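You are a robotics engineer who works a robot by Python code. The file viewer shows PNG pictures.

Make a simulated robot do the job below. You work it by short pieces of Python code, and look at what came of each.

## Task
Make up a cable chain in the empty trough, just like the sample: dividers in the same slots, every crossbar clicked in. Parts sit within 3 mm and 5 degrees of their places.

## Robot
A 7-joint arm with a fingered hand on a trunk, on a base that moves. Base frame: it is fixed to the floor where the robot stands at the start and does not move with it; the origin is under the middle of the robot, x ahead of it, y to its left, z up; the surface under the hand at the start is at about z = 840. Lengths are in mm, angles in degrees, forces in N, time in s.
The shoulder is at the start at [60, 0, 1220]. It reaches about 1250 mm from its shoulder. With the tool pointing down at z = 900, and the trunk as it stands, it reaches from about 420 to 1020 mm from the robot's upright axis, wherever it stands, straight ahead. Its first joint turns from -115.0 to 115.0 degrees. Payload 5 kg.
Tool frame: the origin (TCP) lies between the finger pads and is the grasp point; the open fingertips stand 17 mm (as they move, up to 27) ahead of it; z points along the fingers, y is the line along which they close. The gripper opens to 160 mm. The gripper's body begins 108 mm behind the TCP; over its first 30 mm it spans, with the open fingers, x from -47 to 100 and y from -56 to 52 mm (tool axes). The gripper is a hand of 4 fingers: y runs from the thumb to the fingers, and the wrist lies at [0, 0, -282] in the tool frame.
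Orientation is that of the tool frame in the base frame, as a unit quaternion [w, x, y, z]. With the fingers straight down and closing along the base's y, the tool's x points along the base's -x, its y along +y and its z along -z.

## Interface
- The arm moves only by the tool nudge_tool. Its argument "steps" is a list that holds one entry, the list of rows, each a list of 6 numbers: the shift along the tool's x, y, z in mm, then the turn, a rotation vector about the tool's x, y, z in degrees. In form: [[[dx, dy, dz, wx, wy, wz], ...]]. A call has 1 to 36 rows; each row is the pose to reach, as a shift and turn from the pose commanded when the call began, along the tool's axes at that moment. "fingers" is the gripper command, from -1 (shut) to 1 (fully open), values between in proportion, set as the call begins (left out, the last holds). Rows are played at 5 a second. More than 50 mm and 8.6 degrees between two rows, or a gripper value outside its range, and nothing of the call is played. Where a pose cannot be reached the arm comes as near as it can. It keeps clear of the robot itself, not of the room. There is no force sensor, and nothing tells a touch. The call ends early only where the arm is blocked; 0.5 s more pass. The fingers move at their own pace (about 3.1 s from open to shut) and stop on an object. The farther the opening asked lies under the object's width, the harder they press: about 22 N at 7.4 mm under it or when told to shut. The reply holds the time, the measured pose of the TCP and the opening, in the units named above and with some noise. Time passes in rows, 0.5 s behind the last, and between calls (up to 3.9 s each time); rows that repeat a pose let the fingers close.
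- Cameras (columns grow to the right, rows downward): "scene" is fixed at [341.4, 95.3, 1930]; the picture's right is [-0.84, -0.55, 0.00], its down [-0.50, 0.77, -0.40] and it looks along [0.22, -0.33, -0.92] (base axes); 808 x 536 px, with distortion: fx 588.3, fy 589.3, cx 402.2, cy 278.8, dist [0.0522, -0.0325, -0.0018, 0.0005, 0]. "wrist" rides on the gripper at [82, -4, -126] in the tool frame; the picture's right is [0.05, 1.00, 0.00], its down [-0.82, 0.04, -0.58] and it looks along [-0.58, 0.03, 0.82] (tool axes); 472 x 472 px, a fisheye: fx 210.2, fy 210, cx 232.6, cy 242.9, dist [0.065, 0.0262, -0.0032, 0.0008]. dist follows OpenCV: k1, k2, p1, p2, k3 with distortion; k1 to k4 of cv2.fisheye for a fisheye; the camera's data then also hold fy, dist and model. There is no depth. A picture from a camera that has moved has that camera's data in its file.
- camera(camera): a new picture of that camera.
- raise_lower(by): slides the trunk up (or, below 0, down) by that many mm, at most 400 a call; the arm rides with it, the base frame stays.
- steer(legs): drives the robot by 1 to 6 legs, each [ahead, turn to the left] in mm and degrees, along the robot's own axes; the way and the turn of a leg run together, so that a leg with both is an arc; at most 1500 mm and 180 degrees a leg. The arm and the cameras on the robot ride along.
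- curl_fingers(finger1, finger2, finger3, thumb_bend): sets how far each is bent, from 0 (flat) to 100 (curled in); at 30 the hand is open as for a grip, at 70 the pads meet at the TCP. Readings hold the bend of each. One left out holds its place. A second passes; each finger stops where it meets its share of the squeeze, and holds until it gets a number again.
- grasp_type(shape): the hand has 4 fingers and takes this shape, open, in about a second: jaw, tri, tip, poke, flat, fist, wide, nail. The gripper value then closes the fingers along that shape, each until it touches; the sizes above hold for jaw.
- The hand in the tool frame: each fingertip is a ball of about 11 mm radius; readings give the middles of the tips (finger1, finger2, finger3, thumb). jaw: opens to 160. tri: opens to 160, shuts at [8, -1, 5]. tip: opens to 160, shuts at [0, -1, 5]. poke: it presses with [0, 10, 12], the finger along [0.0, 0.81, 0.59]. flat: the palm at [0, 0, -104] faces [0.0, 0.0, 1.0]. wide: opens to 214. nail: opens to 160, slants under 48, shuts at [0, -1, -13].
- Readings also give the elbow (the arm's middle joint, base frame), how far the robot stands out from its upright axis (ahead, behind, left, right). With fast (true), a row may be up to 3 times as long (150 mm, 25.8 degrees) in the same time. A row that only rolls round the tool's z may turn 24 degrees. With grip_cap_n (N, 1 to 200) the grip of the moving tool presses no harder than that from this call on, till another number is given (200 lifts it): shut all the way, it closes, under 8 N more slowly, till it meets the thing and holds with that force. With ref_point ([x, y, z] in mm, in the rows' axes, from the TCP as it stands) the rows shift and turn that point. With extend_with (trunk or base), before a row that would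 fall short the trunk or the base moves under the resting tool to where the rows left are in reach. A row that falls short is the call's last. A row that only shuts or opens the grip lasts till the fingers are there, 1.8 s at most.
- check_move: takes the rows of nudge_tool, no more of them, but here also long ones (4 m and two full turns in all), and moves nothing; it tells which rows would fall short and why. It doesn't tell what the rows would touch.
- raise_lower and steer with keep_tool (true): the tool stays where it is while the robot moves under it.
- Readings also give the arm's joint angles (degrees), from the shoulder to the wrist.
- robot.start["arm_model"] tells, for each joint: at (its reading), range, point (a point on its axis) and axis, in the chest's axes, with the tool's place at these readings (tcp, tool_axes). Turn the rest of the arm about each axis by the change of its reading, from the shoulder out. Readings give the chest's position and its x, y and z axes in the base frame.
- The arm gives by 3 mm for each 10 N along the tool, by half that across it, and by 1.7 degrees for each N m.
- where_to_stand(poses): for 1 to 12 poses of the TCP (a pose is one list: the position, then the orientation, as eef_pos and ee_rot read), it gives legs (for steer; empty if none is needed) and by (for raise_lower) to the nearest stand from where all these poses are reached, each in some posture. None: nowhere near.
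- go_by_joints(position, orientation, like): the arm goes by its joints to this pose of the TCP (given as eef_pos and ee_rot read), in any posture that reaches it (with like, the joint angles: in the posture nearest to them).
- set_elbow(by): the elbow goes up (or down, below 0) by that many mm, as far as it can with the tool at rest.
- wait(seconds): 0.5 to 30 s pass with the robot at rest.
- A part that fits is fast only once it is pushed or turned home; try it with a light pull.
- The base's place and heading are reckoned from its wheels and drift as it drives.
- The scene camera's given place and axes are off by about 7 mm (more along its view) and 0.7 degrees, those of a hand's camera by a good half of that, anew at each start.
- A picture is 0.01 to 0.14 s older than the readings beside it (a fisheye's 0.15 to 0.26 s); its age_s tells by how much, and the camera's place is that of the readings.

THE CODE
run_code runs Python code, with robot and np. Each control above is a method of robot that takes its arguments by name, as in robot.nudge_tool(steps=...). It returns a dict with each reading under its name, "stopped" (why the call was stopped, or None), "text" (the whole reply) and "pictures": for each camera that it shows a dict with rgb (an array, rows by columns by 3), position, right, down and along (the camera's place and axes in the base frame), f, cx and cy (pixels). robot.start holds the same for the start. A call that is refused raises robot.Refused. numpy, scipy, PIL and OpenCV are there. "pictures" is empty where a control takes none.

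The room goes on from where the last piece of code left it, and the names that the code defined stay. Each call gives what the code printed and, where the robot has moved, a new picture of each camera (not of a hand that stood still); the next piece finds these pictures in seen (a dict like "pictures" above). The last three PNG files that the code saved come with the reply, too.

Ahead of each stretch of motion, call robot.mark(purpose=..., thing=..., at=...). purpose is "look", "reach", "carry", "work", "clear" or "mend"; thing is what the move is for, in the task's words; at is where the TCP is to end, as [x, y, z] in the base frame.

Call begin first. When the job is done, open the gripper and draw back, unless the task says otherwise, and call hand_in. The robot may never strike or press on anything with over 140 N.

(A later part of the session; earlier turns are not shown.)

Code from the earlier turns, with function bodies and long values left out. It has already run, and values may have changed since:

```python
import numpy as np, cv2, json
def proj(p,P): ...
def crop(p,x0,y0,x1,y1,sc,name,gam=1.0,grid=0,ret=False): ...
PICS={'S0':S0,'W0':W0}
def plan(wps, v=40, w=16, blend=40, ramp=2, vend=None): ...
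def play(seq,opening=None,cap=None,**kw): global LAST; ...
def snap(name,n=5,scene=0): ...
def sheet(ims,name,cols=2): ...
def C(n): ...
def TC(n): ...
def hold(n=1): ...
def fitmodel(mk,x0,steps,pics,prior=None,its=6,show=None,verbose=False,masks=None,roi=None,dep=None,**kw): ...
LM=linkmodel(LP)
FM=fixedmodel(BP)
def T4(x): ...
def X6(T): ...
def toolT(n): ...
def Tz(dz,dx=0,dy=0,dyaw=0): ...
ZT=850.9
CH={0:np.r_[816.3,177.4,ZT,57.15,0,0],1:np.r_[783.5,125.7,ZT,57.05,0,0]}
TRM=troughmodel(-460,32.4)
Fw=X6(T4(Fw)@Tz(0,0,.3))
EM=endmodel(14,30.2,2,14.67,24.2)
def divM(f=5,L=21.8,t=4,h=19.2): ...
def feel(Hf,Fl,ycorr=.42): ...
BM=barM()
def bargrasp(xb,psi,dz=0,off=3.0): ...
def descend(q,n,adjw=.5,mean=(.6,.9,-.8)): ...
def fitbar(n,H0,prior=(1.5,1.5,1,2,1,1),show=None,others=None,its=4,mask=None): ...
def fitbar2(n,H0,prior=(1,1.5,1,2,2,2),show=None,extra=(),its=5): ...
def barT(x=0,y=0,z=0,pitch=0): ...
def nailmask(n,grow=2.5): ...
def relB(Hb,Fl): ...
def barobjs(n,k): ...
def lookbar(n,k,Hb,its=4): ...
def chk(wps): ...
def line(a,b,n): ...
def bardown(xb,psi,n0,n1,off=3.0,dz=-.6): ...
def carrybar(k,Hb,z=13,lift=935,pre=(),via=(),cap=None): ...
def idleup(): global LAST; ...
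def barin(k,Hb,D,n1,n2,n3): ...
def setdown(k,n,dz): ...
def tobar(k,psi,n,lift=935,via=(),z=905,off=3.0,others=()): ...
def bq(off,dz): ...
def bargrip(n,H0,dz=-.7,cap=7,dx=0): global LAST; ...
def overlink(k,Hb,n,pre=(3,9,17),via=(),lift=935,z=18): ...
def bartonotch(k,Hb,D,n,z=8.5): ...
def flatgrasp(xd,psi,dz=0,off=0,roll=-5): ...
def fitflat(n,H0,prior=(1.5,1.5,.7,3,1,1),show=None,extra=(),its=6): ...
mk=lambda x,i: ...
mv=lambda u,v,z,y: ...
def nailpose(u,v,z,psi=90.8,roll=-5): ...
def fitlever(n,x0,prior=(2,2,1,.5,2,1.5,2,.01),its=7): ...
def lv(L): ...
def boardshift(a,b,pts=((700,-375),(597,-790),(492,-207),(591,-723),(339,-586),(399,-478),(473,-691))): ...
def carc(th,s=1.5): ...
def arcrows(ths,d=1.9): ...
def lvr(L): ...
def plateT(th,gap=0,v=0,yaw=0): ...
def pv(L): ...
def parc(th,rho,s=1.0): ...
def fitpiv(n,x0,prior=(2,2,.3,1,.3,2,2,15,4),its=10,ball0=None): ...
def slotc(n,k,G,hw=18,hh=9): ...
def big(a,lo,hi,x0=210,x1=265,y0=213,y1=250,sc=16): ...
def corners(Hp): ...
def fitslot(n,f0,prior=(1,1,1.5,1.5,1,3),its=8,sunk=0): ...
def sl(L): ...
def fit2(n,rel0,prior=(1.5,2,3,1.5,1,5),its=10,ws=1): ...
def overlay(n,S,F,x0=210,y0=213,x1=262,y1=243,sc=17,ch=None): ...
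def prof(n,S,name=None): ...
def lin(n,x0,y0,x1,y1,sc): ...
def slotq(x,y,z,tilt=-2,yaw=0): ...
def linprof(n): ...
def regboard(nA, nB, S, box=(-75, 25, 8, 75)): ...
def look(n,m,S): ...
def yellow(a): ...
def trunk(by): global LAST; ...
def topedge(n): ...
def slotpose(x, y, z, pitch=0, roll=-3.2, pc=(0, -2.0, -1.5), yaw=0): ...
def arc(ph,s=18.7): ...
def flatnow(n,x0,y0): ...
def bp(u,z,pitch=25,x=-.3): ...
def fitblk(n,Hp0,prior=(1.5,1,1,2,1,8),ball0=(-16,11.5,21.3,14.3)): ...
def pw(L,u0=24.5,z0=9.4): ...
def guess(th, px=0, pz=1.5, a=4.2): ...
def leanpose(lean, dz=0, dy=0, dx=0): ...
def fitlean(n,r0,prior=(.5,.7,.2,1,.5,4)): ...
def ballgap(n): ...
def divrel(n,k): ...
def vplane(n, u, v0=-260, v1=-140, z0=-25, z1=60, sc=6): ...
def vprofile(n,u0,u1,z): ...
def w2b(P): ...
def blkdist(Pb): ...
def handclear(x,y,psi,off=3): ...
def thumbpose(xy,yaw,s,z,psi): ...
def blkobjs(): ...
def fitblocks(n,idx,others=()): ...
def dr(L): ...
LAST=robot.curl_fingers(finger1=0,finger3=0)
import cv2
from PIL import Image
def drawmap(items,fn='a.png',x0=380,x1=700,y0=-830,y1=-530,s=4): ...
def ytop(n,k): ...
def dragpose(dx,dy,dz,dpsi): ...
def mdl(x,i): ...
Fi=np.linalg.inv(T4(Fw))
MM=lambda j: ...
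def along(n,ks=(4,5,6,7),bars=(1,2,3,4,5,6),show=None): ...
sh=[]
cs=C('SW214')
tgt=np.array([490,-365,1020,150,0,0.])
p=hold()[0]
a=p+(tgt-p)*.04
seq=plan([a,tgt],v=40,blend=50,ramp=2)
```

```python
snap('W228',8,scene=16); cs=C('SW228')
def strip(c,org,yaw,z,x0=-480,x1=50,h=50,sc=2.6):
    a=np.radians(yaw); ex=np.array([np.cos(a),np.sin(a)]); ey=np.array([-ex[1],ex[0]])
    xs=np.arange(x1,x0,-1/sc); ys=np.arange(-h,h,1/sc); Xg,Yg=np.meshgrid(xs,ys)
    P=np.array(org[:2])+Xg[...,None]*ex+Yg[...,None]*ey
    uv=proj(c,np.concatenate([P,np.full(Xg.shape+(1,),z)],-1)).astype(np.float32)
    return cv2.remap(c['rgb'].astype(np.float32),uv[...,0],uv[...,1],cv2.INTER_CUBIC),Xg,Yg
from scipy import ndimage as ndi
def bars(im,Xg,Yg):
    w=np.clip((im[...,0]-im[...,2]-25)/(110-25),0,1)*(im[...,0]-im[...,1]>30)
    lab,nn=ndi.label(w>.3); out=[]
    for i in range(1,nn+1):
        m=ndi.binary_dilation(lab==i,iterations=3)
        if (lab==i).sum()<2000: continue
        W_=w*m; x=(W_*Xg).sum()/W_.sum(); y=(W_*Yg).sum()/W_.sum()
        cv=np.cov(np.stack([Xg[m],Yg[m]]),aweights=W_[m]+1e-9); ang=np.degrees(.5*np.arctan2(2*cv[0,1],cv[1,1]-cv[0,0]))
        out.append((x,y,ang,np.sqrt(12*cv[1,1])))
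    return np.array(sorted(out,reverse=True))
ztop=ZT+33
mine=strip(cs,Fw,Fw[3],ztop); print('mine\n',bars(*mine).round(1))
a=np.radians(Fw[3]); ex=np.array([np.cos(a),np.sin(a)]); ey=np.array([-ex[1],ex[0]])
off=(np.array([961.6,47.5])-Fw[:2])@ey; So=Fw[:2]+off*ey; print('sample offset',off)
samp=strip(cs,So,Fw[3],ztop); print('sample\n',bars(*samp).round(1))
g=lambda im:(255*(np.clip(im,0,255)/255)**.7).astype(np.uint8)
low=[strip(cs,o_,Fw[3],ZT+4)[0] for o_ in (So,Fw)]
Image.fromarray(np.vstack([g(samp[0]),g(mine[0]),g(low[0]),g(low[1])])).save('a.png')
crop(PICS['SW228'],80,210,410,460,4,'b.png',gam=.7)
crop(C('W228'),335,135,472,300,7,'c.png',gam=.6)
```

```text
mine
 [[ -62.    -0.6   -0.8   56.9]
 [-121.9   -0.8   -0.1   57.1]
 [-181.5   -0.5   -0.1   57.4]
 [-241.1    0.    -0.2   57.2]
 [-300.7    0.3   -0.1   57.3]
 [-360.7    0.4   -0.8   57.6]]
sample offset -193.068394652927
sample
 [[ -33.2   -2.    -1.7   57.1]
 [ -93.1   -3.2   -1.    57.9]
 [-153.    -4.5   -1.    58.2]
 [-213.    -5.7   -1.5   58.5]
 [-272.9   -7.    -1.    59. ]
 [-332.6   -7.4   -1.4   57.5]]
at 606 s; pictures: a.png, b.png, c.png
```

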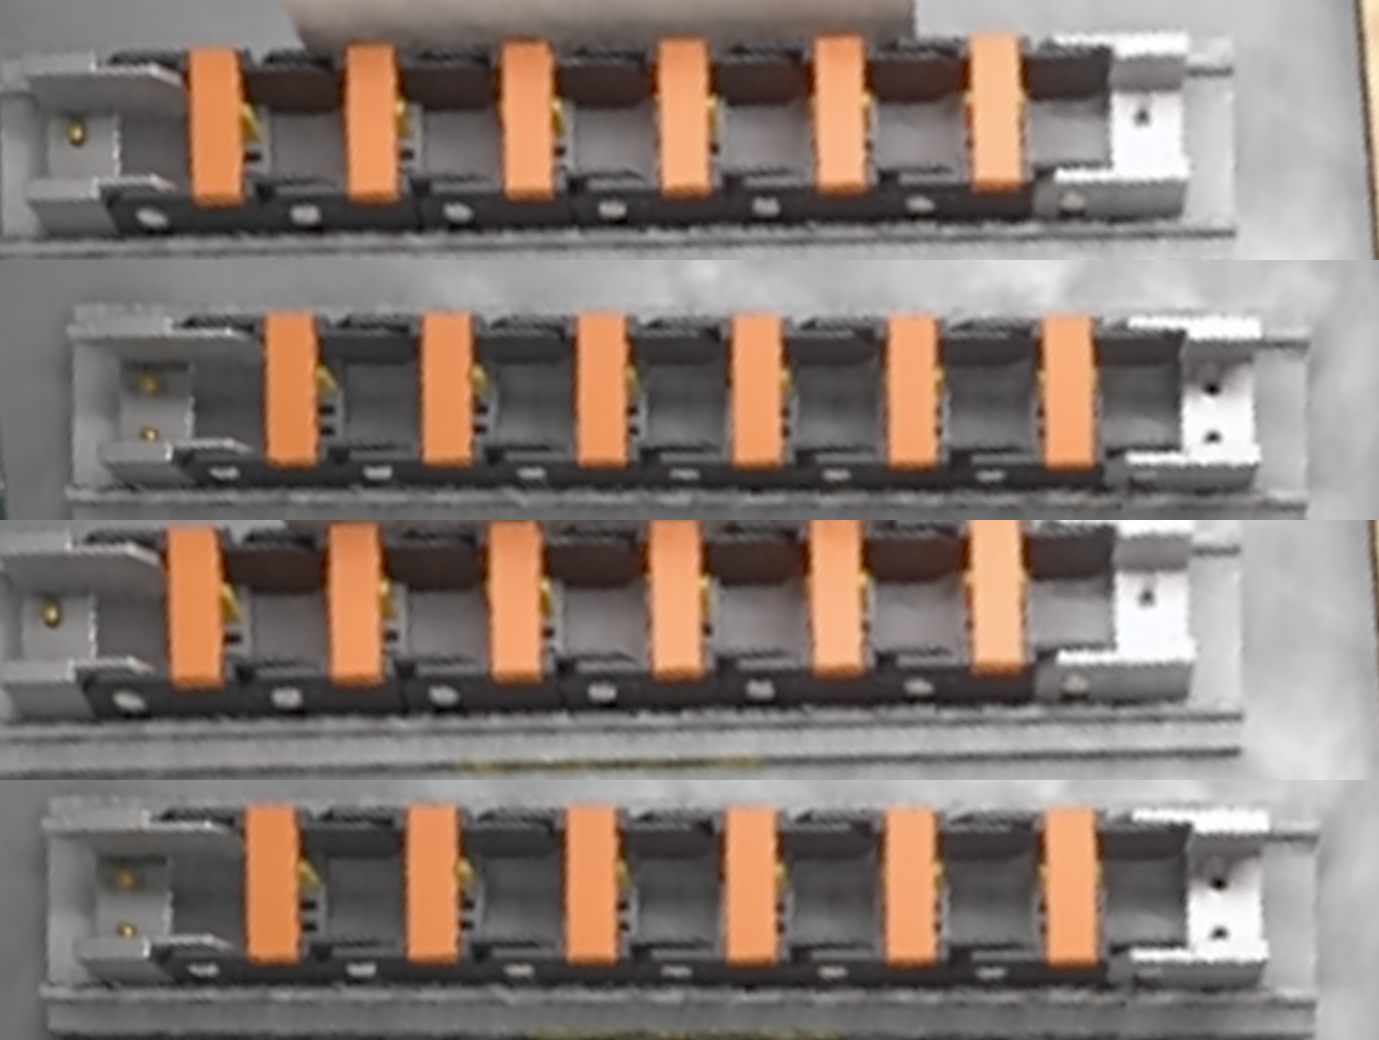

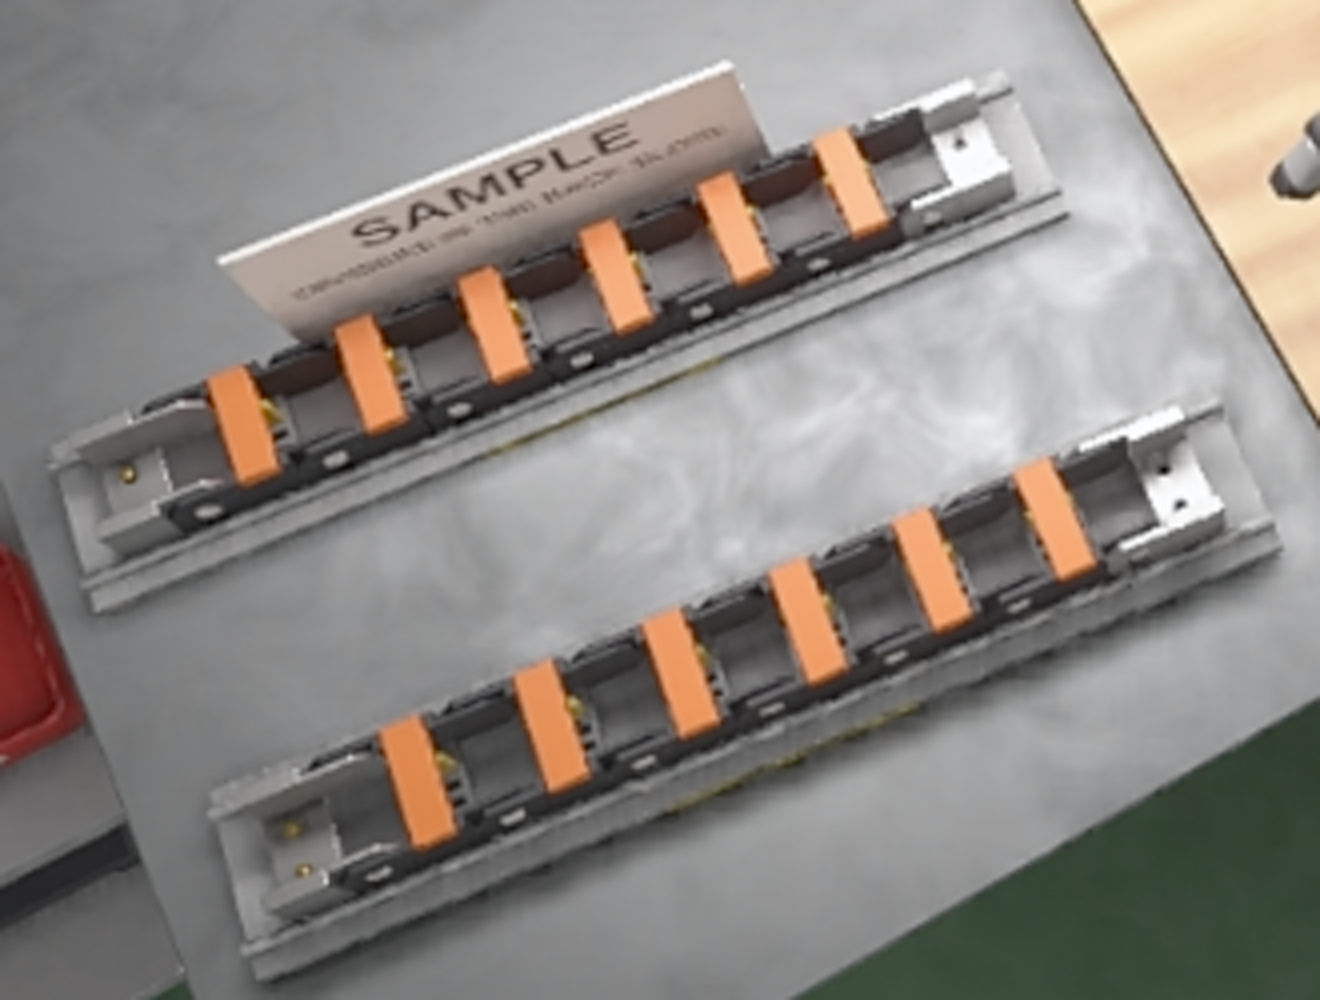

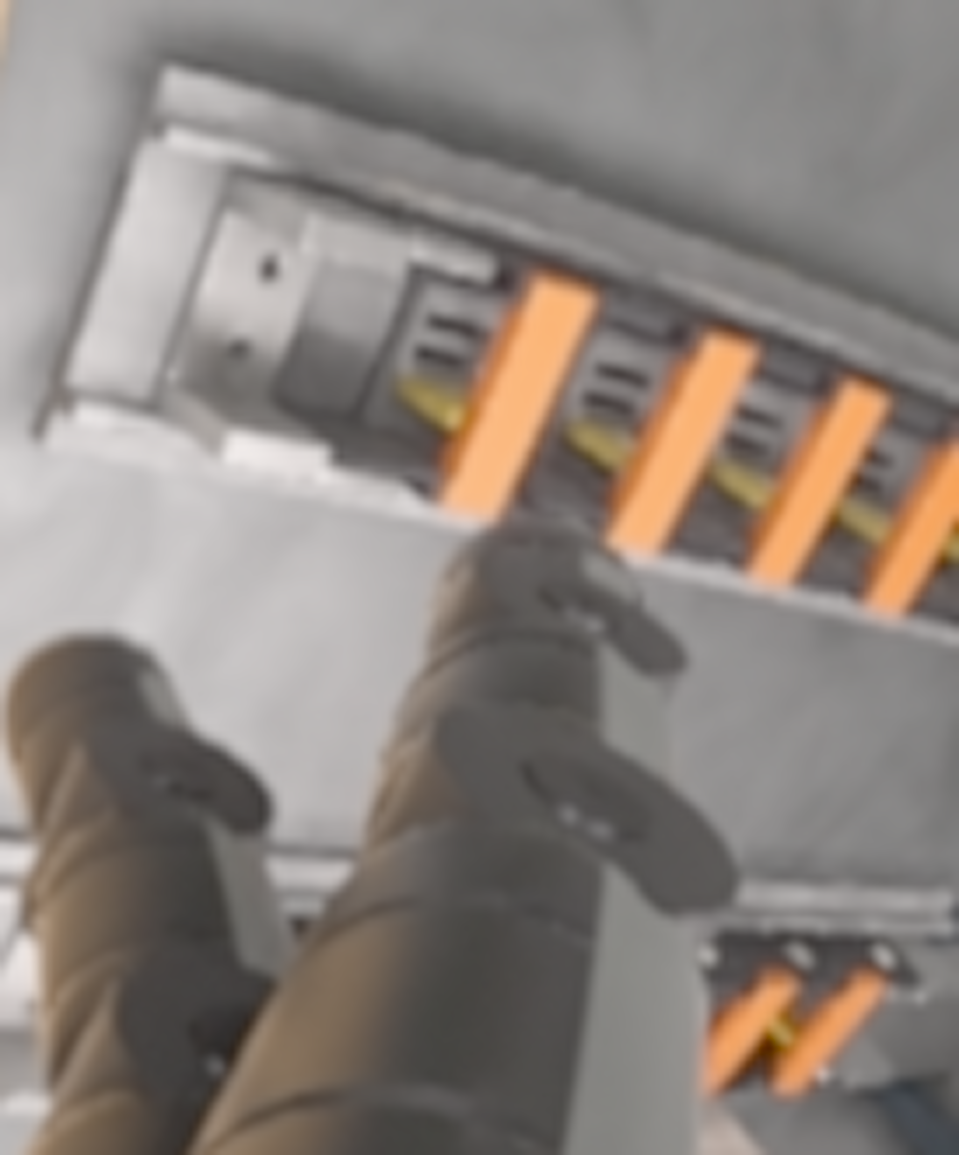

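```python
A0=PICS['S0']['rgb'].astype(np.float32); A1=PICS['SW228']['rgb'].astype(np.float32); A2=PICS['SW214']['rgb'].astype(np.float32)
d=np.abs(cv2.GaussianBlur(A0-A1*A0.mean()/A1.mean(),(0,0),.8)).max(2)
Image.fromarray(np.vstack([np.hstack([A0,A1]),np.hstack([np.repeat(np.clip(d*3,0,255)[...,None],3,2),A2])]).clip(0,255).astype(np.uint8)).save('a.png')
print(LAST['opening'],LAST['eef_pos'])
```

```text
159.7 [491.2, -365.7, 1018.5]
at 606 s; pictures: a.png
```

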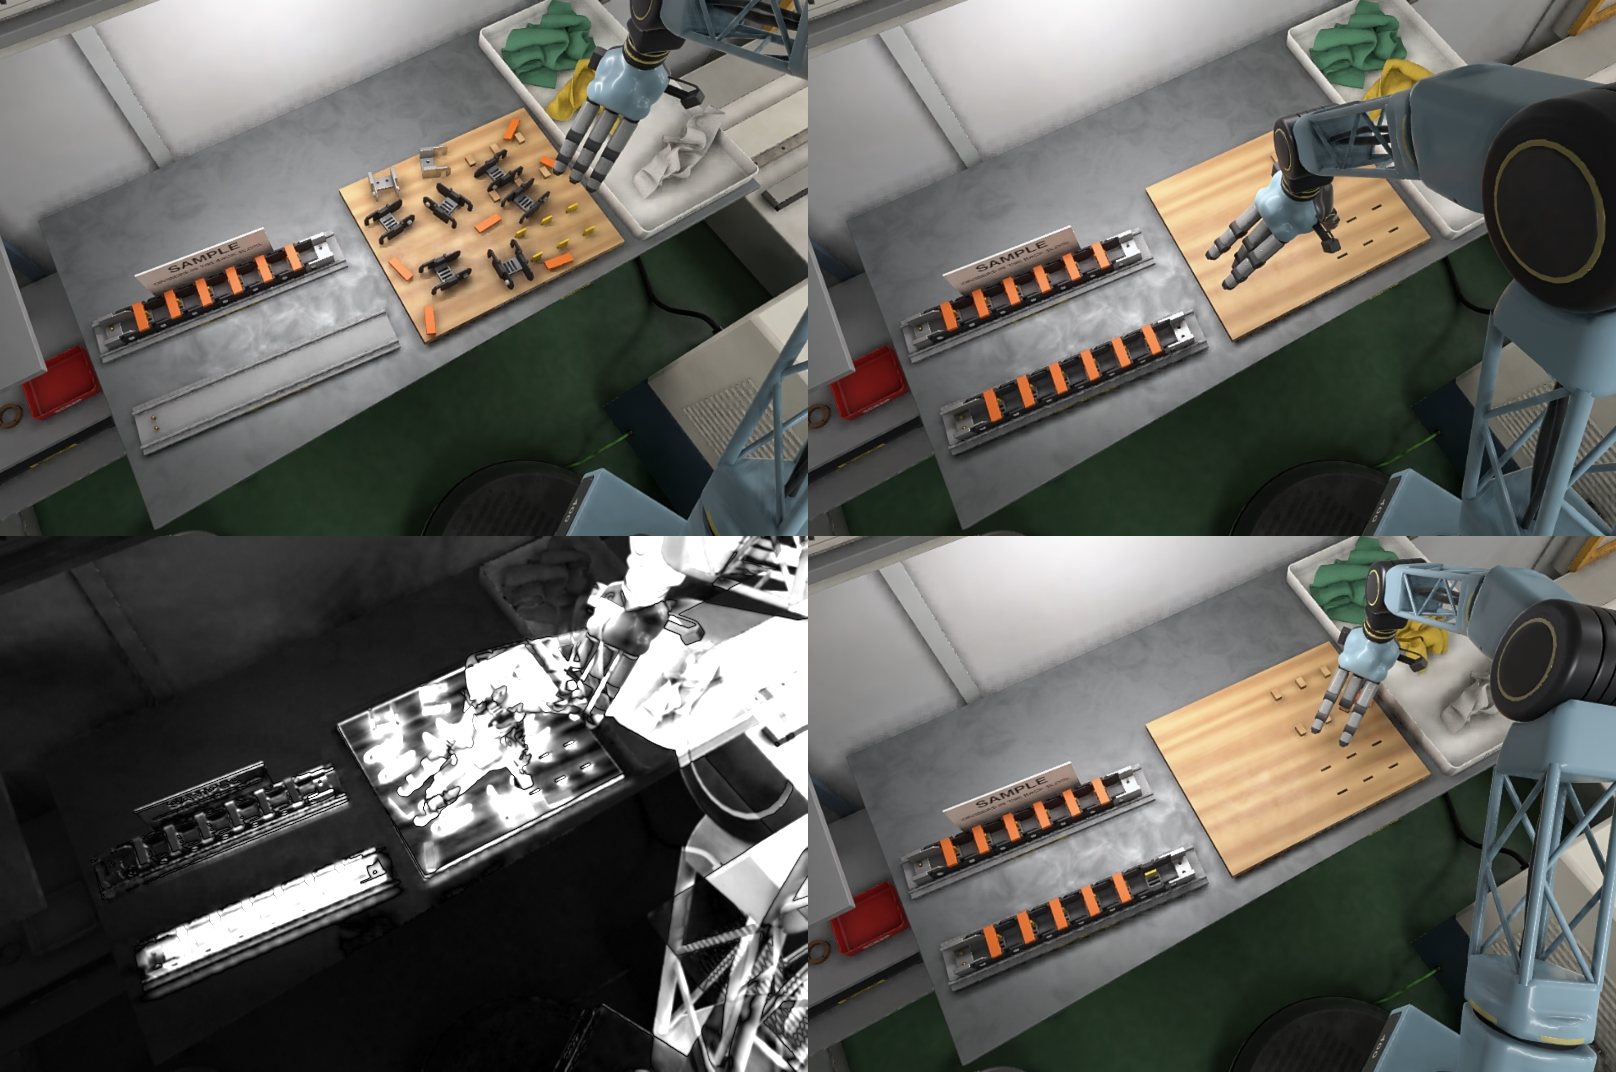

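```python
def sh2(a,b,box):
    x0,y0,x1,y1=box; A=cv2.GaussianBlur(PICS[a]['rgb'].astype(np.float32).mean(2),(0,0),.8); Bq=cv2.GaussianBlur(PICS[b]['rgb'].astype(np.float32).mean(2),(0,0),.8)
    M=np.array([[1,0,x0],[0,1,y0]],np.float32)
    try: cc,M=cv2.findTransformECC(A[y0:y1,x0:x1].copy(),Bq,M,cv2.MOTION_TRANSLATION,(3,80,1e-6),None,1)
    except Exception: return None
    return [round(float(M[0,2]-x0),2),round(float(M[1,2]-y0),2),round(cc,2)]
boxes={'sign':(160,232,262,275),'left':(90,300,165,362),'right':(285,225,335,275),'tray':(478,5,540,80),'table':(35,200,70,250)}
for n in ['SW1','SW2','SW3','SW6','SW7','SW15','SW34','SW40','SW98','S109','S130','S148','SW161','SW177','SW192','SW214','SW228']:
    print(n,{k:sh2('S0',n,b) for k,b in boxes.items()})
```

```text
SW1 {'sign': [0.0, 0.02, 1.0], 'left': [-0.02, -0.01, 1.0], 'right': [0.0, 0.01, 1.0], 'tray': [-0.11, -0.02, 0.97], 'table': [-0.02, 0.01, 1.0]}
SW2 {'sign': [0.0, 0.01, 1.0], 'left': [-0.02, -0.02, 1.0], 'right': [-0.01, 0.02, 1.0], 'tray': [2.08, -1.12, 0.61], 'table': [0.05, -0.01, 1.0]}
SW3 {'sign': [0.02, 0.0, 1.0], 'left': [-0.02, -0.02, 0.99], 'right': [-0.05, 0.14, 0.99], 'tray': [0.11, 0.01, 1.0], 'table': [0.06, 0.05, 1.0]}
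SW6 {'sign': None, 'left': [-0.36, 0.01, 0.62], 'right': [0.01, 0.02, 1.0], 'tray': [0.08, 0.02, 1.0], 'table': [-0.02, -0.08, 1.0]}
SW7 {'sign': [-0.13, -0.19, 0.98], 'left': [0.23, -0.14, 0.88], 'right': [0.01, 0.01, 1.0], 'tray': [0.07, 0.01, 1.0], 'table': [-0.09, -0.89, 0.99]}
SW15 {'sign': [-0.31, -1.37, 0.99], 'left': [0.24, -0.37, 0.99], 'right': [-0.78, -2.23, 0.99], 'tray': [0.09, 0.0, 1.0], 'table': [-0.0, 0.01, 1.0]}
SW34 {'sign': [-0.51, -1.48, 0.86], 'left': [0.25, -0.4, 0.99], 'right': [-0.88, -2.39, 0.9], 'tray': [0.08, 0.01, 1.0], 'table': [-0.03, 0.06, 1.0]}
SW40 {'sign': [-0.31, -1.34, 0.99], 'left': [0.23, -0.38, 0.99], 'right': [-0.77, -2.31, 0.99], 'tray': [0.06, -0.01, 0.99], 'table': [0.0, -0.02, 1.0]}
SW98 {'sign': [-0.37, -1.38, 0.99], 'left': [0.23, -0.38, 0.99], 'right': [-0.79, -2.27, 0.97], 'tray': [0.08, 0.02, 1.0], 'table': [-0.0, -0.06, 1.0]}
S109 {'sign': [-0.36, -1.4, 0.99], 'left': [0.82, -0.09, 0.24], 'right': [-0.95, -2.54, 0.84], 'tray': [0.09, 0.01, 1.0], 'table': [-0.02, -0.03, 1.0]}
S130 {'sign': [-0.52, -1.53, 0.86], 'left': [0.27, -0.4, 0.99], 'right': [8.04, -18.2, 0.41], 'tray': [0.09, 0.01, 1.0], 'table': [-0.02, 0.02, 1.0]}
S148 {'sign': [-0.31, -1.34, 0.99], 'left': [0.26, -0.38, 0.99], 'right': [-0.77, -2.31, 0.99], 'tray': [0.09, 0.0, 1.0], 'table': [0.0, -0.0, 1.0]}
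SW161 {'sign': [-0.31, -1.33, 0.99], 'left': [0.25, -0.38, 0.99], 'right': [-0.77, -2.3, 0.99], 'tray': [-0.2, -0.48, 0.87], 'table': [0.01, 0.09, 1.0]}
SW177 {'sign': [-0.31, -1.34, 0.99], 'left': [0.23, -0.39, 0.99], 'right': [-0.76, -2.31, 0.99], 'tray': [-0.04, -0.4, 0.85], 'table': [0.06, 0.09, 1.0]}
SW192 {'sign': [-0.34, -1.33, 0.99], 'left': [0.22, -0.36, 0.99], 'right': [-0.76, -2.31, 0.99], 'tray': [-0.06, -0.39, 0.84], 'table': [0.01, 0.0, 1.0]}
SW214 {'sign': [-0.33, -1.32, 0.99], 'left': [0.25, -0.37, 0.99], 'right': [-0.77, -2.29, 0.99], 'tray': [0.01, 0.01, 1.0], 'table': [0.15, 0.06, 1.0]}
SW228 {'sign': [-0.32, -1.38, 0.99], 'left': [0.23, -0.39, 0.99], 'right': [-0.77, -2.28, 0.99], 'tray': [0.07, 0.02, 1.0], 'table': [0.01, -0.02, 1.0]}
at 606 s; pictures: none, as the robot has not moved
```

Request:
hand_in()

```text
Handed in.
```

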